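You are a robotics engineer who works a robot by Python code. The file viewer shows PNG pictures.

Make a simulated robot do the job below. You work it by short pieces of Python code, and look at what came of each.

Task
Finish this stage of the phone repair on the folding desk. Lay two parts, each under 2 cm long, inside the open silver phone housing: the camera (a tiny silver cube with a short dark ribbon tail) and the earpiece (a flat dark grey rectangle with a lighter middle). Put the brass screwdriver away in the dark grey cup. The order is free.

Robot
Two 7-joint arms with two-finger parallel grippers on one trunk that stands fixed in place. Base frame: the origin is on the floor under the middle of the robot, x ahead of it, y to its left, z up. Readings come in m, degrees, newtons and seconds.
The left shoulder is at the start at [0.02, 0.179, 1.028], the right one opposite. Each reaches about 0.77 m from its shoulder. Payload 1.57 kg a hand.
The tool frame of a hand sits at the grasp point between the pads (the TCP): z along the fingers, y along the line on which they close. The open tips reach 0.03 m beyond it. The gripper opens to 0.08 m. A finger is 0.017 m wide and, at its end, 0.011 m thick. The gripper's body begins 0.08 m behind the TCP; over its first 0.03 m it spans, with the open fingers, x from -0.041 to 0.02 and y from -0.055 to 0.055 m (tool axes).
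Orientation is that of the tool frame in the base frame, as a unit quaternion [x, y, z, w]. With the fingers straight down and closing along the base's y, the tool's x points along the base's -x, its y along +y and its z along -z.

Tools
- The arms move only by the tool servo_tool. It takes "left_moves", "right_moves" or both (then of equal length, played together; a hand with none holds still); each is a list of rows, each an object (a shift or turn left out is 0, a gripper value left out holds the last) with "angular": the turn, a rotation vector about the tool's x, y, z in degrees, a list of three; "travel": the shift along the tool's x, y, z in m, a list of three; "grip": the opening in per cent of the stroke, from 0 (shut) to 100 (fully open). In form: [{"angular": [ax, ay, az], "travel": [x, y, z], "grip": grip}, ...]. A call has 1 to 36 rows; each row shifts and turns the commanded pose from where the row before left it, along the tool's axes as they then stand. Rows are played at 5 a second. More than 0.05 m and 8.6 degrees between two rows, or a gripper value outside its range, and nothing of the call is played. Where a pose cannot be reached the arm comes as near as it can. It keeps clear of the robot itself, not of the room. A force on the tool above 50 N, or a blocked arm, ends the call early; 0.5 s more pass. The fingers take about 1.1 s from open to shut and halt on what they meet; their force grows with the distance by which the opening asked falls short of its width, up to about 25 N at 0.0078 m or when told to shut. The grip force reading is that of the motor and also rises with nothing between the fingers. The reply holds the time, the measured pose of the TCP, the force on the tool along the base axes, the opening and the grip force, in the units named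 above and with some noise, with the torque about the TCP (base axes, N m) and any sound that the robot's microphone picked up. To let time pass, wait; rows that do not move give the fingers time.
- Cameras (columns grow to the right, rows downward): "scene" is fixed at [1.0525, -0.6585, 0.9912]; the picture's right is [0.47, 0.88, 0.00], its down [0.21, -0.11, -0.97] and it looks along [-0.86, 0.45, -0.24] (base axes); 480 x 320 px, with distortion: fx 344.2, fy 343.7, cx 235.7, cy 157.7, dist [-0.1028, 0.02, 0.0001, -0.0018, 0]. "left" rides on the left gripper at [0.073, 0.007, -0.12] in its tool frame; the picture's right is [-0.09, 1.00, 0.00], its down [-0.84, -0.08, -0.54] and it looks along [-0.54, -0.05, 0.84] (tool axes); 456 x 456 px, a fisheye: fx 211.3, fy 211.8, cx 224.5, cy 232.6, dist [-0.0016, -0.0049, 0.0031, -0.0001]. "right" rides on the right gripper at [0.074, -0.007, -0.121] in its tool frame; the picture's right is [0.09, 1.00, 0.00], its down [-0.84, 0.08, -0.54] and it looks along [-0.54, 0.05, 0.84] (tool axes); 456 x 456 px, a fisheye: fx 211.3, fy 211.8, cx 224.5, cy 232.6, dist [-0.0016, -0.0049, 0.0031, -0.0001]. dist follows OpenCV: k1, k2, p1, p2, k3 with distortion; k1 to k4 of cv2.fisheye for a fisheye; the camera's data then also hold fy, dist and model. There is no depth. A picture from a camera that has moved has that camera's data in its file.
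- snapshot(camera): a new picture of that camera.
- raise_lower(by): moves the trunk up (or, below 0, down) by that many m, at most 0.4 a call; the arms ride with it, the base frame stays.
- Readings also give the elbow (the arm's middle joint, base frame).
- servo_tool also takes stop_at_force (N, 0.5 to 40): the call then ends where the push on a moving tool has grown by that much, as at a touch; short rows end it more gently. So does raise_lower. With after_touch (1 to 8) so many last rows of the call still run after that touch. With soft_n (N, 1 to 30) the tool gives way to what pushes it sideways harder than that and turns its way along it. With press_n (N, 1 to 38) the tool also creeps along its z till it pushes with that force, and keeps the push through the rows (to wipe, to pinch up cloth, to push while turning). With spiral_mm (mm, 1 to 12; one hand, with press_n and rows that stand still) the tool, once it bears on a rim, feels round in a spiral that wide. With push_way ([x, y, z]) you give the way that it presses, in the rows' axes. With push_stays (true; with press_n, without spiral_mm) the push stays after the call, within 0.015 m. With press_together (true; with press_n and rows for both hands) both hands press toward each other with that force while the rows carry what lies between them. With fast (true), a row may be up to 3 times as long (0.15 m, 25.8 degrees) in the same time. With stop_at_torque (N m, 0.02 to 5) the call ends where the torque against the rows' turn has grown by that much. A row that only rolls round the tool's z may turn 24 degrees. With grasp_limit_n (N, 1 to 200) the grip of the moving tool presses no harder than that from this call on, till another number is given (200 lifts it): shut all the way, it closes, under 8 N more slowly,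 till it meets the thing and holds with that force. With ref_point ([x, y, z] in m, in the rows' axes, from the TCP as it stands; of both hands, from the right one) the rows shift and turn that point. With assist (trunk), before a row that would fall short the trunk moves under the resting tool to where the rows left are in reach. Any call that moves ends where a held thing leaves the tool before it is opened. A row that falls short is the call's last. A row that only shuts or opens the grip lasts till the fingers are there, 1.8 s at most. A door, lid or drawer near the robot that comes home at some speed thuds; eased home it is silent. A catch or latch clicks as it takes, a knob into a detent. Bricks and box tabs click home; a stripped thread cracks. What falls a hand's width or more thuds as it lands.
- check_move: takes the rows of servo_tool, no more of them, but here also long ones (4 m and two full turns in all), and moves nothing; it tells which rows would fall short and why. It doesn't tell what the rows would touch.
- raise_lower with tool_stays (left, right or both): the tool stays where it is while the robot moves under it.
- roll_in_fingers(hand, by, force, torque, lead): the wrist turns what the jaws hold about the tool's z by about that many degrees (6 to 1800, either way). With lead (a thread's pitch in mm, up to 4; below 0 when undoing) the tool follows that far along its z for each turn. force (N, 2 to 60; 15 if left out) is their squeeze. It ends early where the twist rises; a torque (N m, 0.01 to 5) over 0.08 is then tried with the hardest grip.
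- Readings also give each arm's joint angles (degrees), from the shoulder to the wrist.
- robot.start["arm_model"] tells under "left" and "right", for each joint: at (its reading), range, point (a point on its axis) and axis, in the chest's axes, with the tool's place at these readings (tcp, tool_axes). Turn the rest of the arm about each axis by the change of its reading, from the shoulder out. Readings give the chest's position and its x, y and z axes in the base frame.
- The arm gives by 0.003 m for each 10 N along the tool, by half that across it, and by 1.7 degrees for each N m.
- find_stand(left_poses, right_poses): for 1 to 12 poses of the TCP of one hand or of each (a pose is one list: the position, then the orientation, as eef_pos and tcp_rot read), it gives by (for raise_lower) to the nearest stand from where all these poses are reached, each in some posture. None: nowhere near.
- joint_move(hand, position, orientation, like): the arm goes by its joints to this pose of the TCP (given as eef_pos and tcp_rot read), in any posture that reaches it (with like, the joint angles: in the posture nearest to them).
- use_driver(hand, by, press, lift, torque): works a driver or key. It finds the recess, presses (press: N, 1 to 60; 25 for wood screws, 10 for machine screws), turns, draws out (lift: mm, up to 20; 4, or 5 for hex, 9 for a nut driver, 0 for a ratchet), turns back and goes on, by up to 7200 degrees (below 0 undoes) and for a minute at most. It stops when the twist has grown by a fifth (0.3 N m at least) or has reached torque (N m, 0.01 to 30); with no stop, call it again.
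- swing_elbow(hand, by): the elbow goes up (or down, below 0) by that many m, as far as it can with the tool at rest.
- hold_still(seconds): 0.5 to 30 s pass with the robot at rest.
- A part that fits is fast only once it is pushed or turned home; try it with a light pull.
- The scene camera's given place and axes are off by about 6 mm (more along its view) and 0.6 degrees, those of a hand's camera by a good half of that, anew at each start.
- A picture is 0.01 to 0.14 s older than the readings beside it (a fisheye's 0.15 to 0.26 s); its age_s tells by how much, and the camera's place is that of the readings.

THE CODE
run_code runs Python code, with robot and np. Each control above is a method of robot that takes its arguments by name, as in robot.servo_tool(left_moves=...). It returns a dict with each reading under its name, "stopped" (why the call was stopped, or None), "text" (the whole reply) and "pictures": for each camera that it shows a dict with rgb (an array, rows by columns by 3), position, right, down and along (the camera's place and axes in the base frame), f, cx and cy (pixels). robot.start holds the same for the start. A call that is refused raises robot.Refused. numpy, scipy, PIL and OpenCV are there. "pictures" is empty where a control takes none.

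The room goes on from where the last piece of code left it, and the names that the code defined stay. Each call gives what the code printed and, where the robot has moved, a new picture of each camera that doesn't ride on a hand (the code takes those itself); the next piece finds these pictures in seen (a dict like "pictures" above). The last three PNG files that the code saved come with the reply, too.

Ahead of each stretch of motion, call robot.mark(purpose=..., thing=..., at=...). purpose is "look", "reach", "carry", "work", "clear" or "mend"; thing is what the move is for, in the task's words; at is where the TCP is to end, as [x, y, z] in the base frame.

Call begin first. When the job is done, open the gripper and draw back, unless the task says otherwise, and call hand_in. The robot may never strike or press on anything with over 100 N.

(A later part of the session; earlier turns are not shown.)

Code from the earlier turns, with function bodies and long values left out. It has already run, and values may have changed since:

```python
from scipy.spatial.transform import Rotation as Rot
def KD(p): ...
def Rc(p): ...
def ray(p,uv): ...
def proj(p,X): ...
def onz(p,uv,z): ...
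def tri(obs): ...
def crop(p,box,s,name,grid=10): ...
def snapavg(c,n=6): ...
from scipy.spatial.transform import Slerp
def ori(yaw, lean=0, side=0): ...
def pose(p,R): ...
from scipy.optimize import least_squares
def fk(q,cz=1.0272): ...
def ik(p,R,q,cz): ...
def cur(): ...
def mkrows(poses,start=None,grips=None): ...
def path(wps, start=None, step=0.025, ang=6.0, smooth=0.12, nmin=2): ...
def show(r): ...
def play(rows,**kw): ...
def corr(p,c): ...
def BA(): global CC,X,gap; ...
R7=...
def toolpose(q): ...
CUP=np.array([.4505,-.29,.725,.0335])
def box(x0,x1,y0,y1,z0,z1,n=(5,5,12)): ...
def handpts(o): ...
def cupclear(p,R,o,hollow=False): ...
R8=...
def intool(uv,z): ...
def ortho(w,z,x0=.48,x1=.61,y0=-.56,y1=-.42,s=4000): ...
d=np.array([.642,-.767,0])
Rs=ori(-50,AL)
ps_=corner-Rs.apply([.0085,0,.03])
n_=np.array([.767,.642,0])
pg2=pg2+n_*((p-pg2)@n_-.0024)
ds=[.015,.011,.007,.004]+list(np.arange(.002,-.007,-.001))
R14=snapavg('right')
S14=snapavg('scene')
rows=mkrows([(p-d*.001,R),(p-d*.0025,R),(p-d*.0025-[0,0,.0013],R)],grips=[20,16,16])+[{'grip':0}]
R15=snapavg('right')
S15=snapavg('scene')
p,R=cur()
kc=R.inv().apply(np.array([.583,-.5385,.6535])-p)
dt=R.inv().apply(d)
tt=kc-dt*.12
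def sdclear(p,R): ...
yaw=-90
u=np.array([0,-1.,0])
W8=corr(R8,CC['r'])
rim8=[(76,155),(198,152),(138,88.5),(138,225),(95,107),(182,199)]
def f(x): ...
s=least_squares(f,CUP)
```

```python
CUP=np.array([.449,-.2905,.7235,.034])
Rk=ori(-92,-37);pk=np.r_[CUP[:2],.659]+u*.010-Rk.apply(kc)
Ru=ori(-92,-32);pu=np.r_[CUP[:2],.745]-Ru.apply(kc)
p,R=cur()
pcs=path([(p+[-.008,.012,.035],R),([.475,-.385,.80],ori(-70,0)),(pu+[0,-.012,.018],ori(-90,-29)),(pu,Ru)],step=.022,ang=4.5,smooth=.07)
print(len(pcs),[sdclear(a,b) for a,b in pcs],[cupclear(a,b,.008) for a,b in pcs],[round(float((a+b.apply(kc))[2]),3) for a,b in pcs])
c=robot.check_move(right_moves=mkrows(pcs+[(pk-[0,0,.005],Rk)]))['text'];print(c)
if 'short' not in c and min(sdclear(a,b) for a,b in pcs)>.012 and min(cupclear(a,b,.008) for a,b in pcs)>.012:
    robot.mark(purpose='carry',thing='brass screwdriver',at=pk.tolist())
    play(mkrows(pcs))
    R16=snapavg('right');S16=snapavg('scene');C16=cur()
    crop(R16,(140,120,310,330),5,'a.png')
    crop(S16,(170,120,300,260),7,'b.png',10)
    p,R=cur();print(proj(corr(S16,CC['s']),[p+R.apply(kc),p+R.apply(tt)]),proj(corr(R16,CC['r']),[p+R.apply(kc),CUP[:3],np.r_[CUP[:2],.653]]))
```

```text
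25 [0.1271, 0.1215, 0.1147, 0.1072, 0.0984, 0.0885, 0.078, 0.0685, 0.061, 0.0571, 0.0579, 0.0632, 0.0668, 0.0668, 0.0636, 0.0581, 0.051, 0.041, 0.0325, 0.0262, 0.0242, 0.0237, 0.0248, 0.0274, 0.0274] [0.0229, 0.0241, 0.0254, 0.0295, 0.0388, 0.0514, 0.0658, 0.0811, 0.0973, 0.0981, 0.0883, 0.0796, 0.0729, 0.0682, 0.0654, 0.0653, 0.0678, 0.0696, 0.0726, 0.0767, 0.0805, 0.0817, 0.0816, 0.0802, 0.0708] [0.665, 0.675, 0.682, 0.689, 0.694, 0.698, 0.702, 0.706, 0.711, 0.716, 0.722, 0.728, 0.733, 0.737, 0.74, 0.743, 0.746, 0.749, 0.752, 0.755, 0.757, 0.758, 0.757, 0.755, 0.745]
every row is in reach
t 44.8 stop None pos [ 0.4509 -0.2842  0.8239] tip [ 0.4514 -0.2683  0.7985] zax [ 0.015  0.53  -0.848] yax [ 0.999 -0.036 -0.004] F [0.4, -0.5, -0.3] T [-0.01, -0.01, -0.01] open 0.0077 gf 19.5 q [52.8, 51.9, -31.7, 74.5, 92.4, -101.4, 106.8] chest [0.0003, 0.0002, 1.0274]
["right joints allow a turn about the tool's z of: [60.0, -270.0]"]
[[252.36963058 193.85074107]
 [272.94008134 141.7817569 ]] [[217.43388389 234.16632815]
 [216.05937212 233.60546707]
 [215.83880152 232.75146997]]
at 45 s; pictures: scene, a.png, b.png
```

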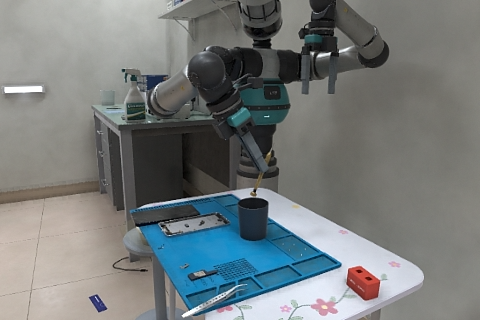

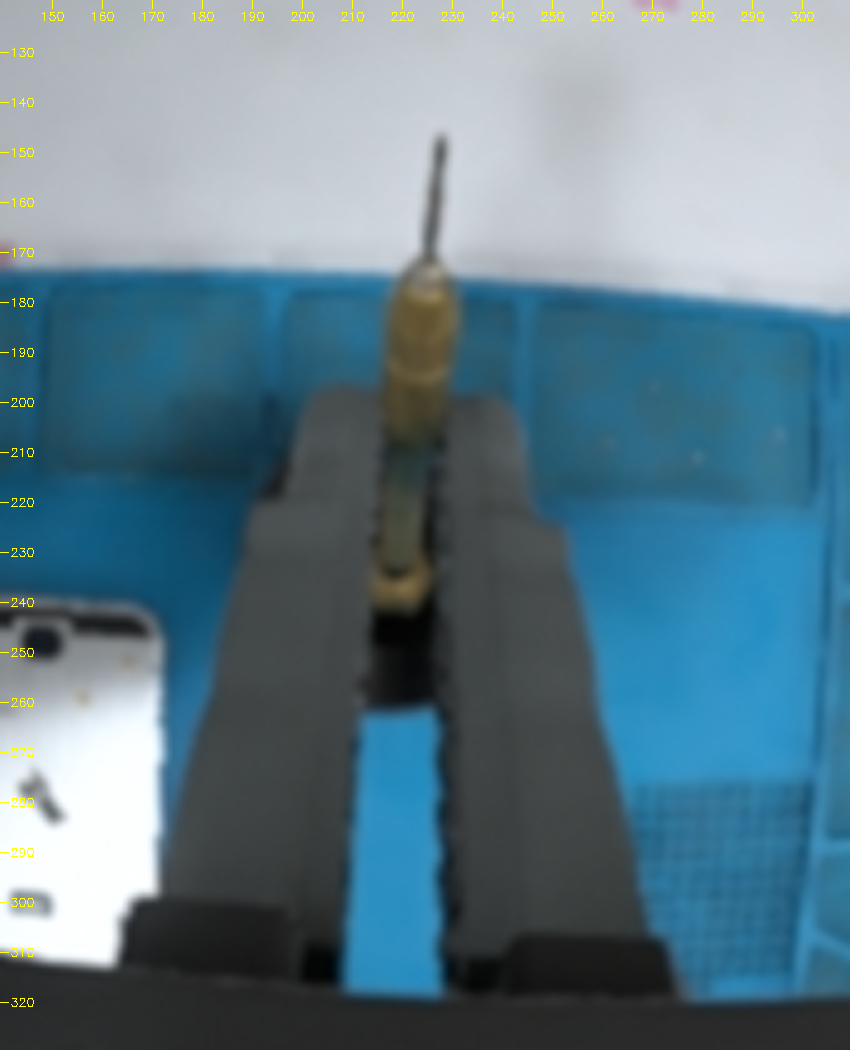

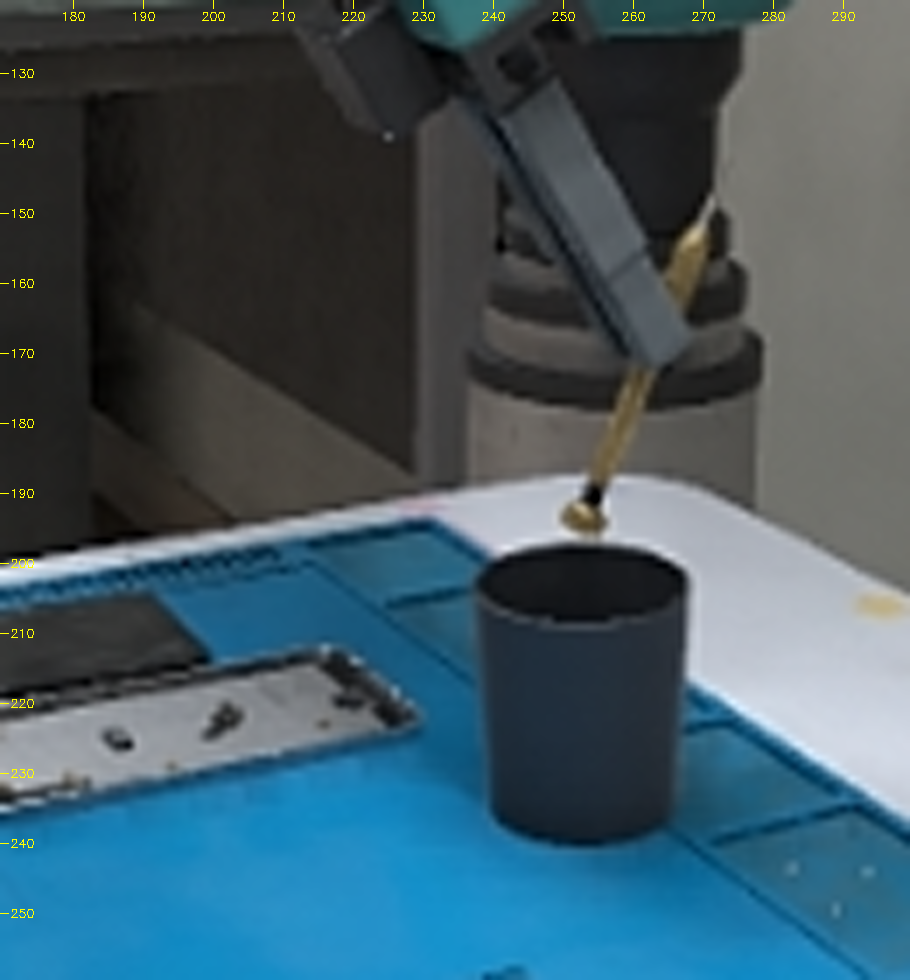

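```python
p,R=cur();robot.mark(purpose='carry',thing='brass screwdriver',at=pk.tolist())
sl=Slerp([0,1],Rot.concatenate([R,Rk]));pe=pk+[0,0,.006]
pd_=[(p+(pe-p)*s,sl(min(1,s))) for s in np.arange(1,17)/16]+[(pk+[0,0,k],Rk) for k in np.arange(.004,-.011,-.0013)]
print(min(sdclear(a,b) for a,b in pd_),[cupclear(a,b,.008,True) for a,b in pd_[12:]])
r=play(mkrows(pd_),stop_at_force=2.0)
R17=snapavg('right');S17=snapavg('scene');C17=cur()
crop(R17,(140,120,310,330),5,'a.png')
crop(S17,(190,140,300,260),8,'b.png',10)
p,R=cur();print(p+R.apply(kc))
```

```text
0.008 [0.0164, 0.0143, 0.0116, 0.0102, 0.0099, 0.0099, 0.0098, 0.0097, 0.0096, 0.0096, 0.0091, 0.0079, 0.0067, 0.0056, 0.0046, 0.0037]
t 49.8 stop stopped in row 23 (right hand): the force on the tool changed by as much as was asked; the commanded pose now lies on the row's line, as far along as the tool got pos [ 0.4482 -0.3016  0.7385] tip [ 0.4489 -0.2836  0.7145] zax [ 0.025  0.599 -0.8  ] yax [ 0.999 -0.034  0.005] F [-0.3, -0.8, 0.2] T [0.0, -0.03, -0.04] open 0.0077 gf 19.7 q [43.8, 49.7, -30.5, 63.7, 92.8, -93.7, 92.1] chest [0.0002, 0.0001, 1.0274]
["right joints allow a turn about the tool's z of: [80.0, -260.0]", "stopped in row 23 (right hand): the force on the tool changed by as much as was asked; the commanded pose now lies on the row's line, as far along as the tool got"]
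[ 0.44859902 -0.30139314  0.65896823]
at 50 s; pictures: scene, a.png, b.png
```

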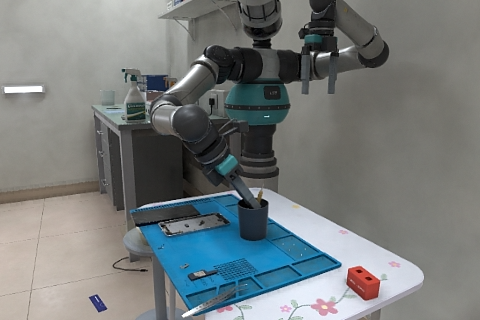

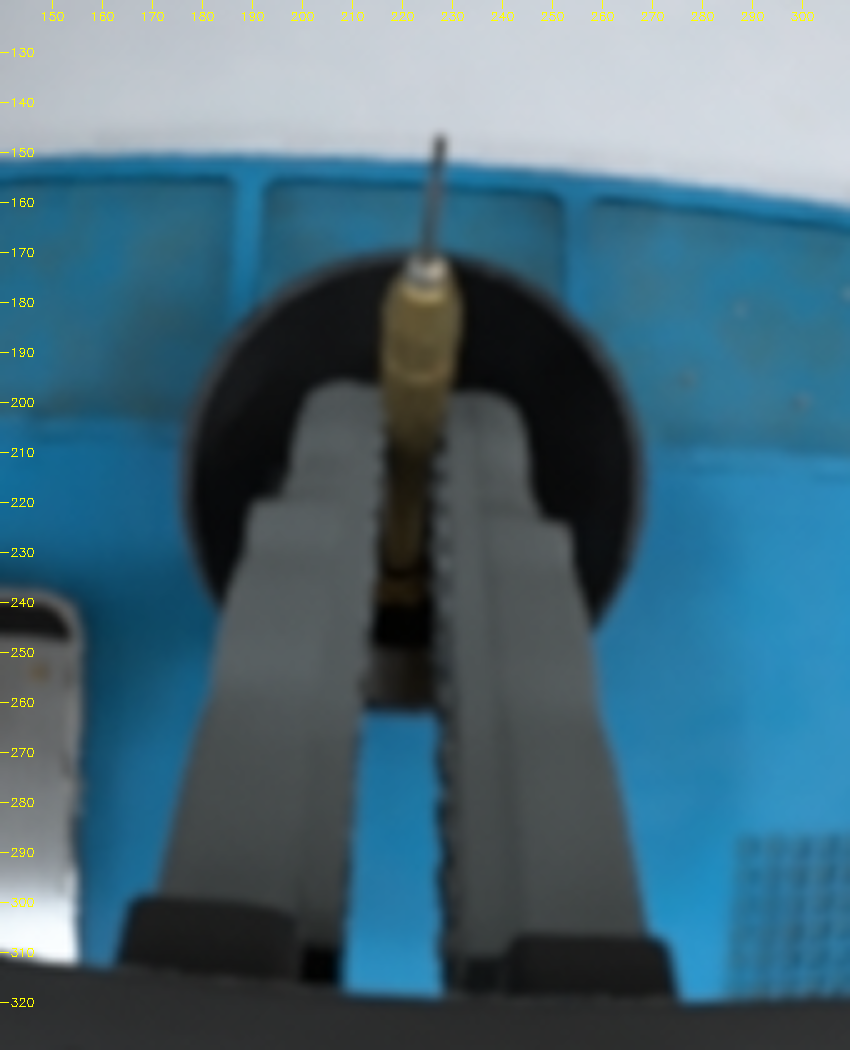

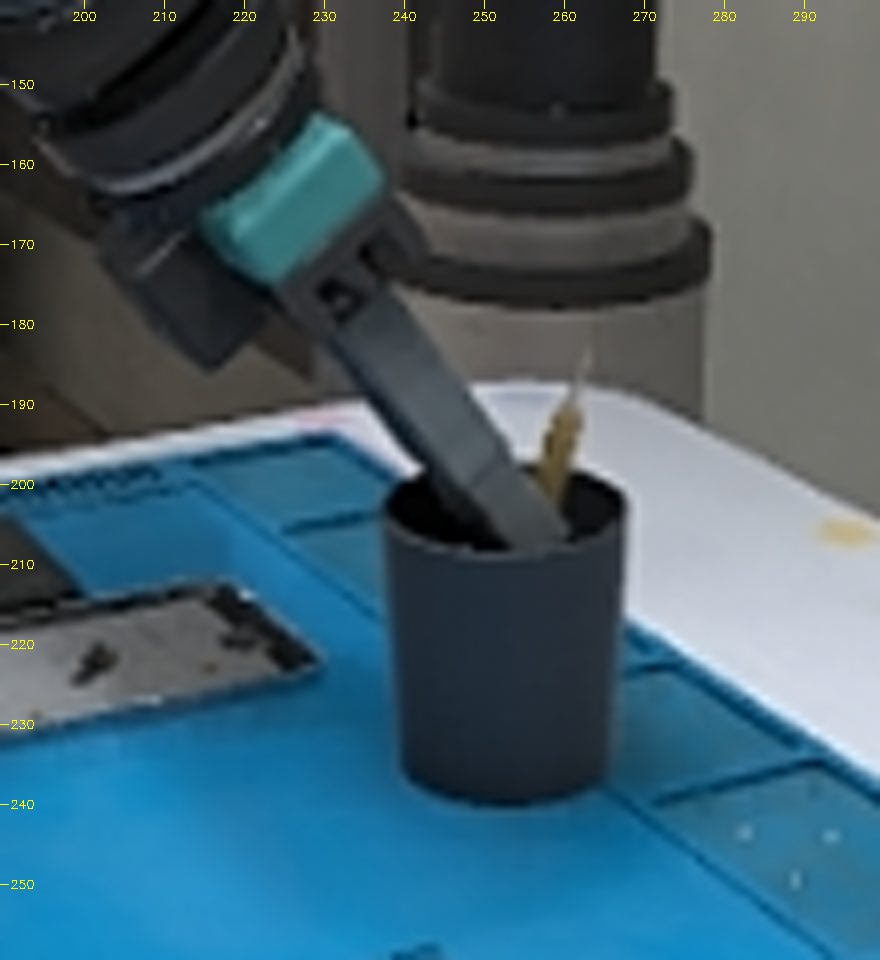

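```python
p,R=cur();p1=p-R.apply([0,0,.05]);pf=p1+[-.02,-.05,.07]
pr=path([(p1,R),(pf,ori(-88,-22))],step=.017,ang=4)
gs=[None if np.linalg.norm(a-p)<.05 else 100 for a,b in pr]
c=robot.check_move(right_moves=mkrows(pr))['text'];print(c,cupclear(p,R,.014,True),[cupclear(a,b,.014 if g is None else .08,True) for (a,b),g in zip(pr,gs)])
robot.mark(purpose='clear',thing='brass screwdriver',at=pf.tolist())
r=play([{'grip':17},{}]+mkrows(pr,grips=gs))
R18=snapavg('right');S18=snapavg('scene');L18=snapavg('left')
crop(R18,(0,0,456,456),2,'a.png',50)
crop(S18,(130,170,300,320),6,'b.png',10)
crop(L18,(35,135,175,275),7,'c.png')
```

```text
every row is in reach 0.0079 [0.0092, 0.0091, 0.0118, 0.022, 0.039, 0.0527, 0.0665, 0.0792, 0.0903, 0.0995, 0.1075]
t 53.1 stop None pos [ 0.4271 -0.3826  0.847 ] tip [ 0.4267 -0.3713  0.8192] zax [-0.014  0.377 -0.926] yax [ 0.999  0.032 -0.002] F [-0.4, 0.1, 0.0] T [-0.01, 0.0, 0.04] open 0.0801 gf 0.0 q [62.2, 60.5, -40.0, 67.1, 90.2, -107.7, 92.4] chest [0.0001, 0.0001, 1.027]
["right joints allow a turn about the tool's z of: [80.0, -260.0]"]
at 53 s; pictures: scene, a.png, b.png, c.png
```

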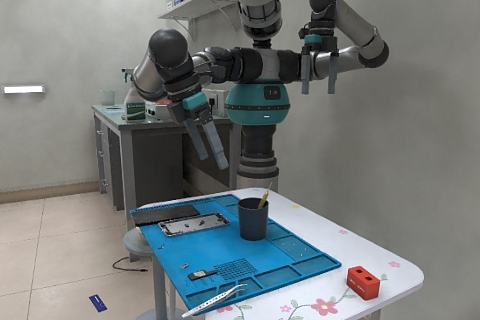

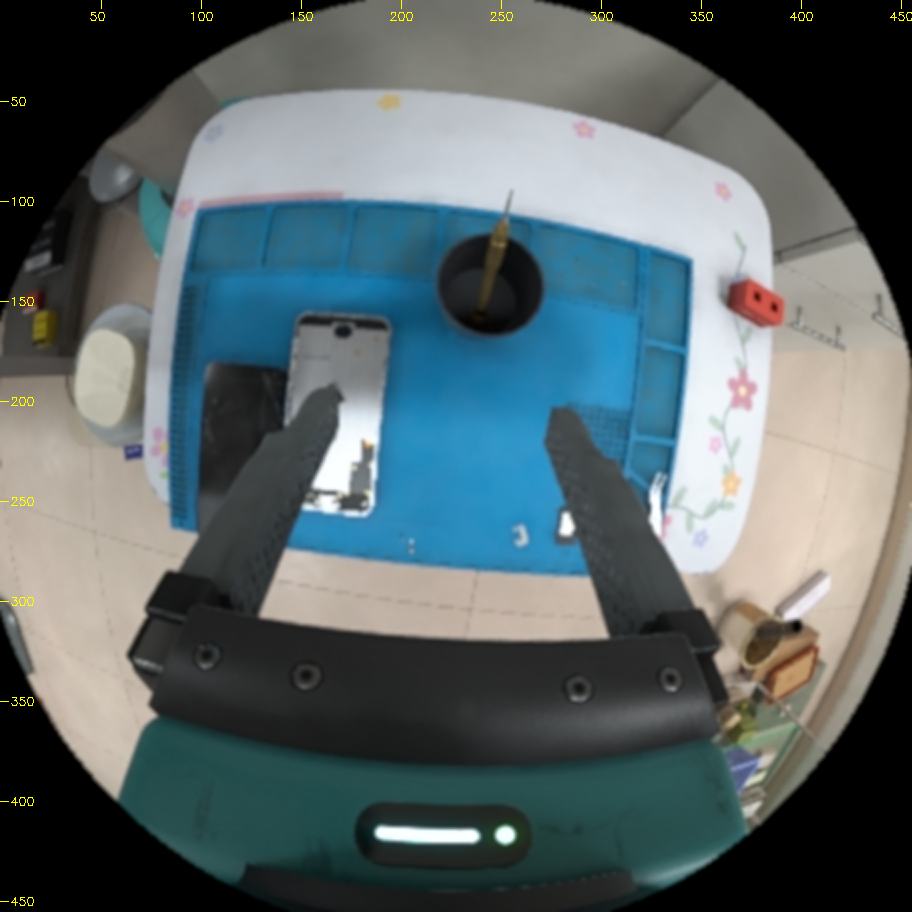

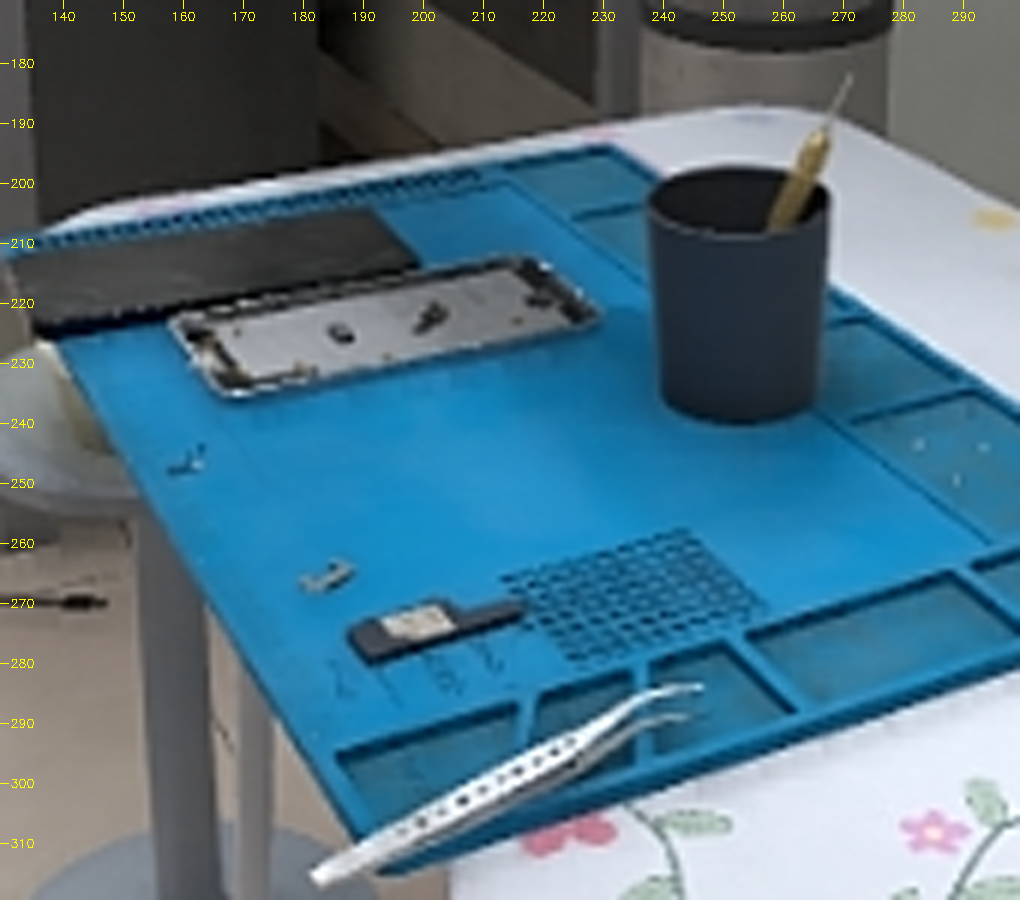

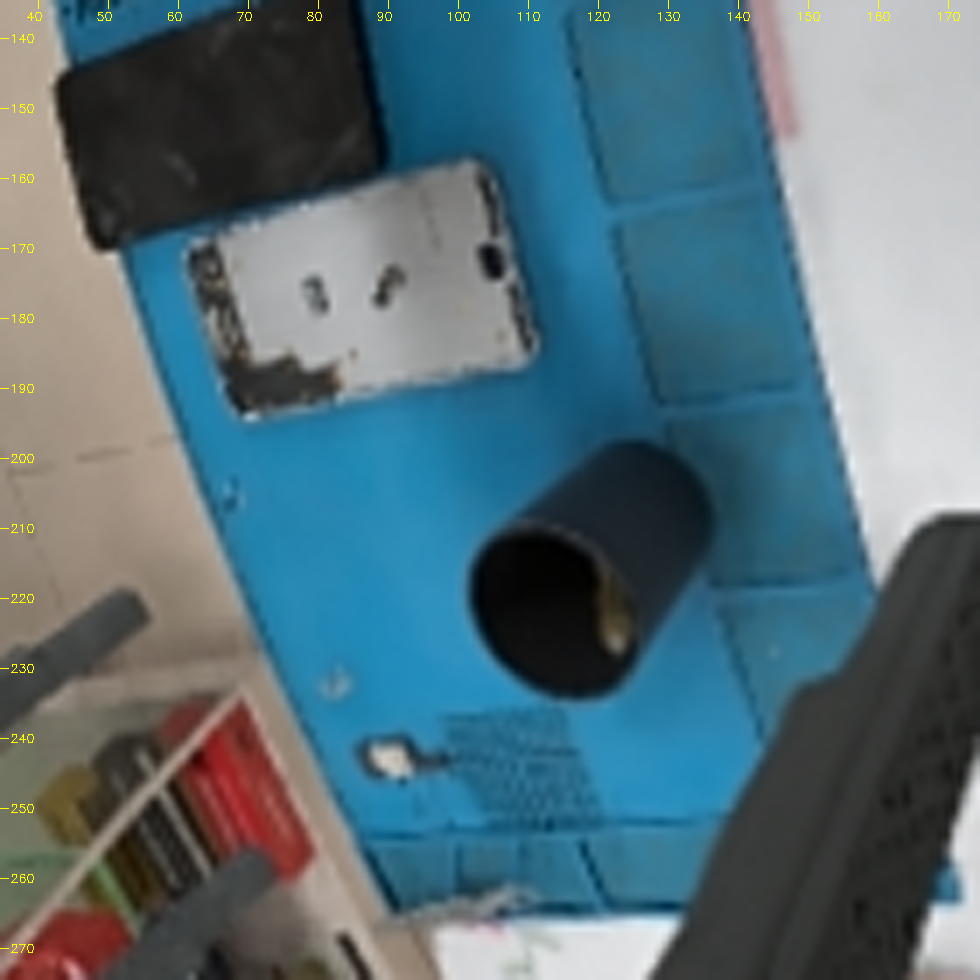

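Request:
hand_in()

```text
Handed in.
```

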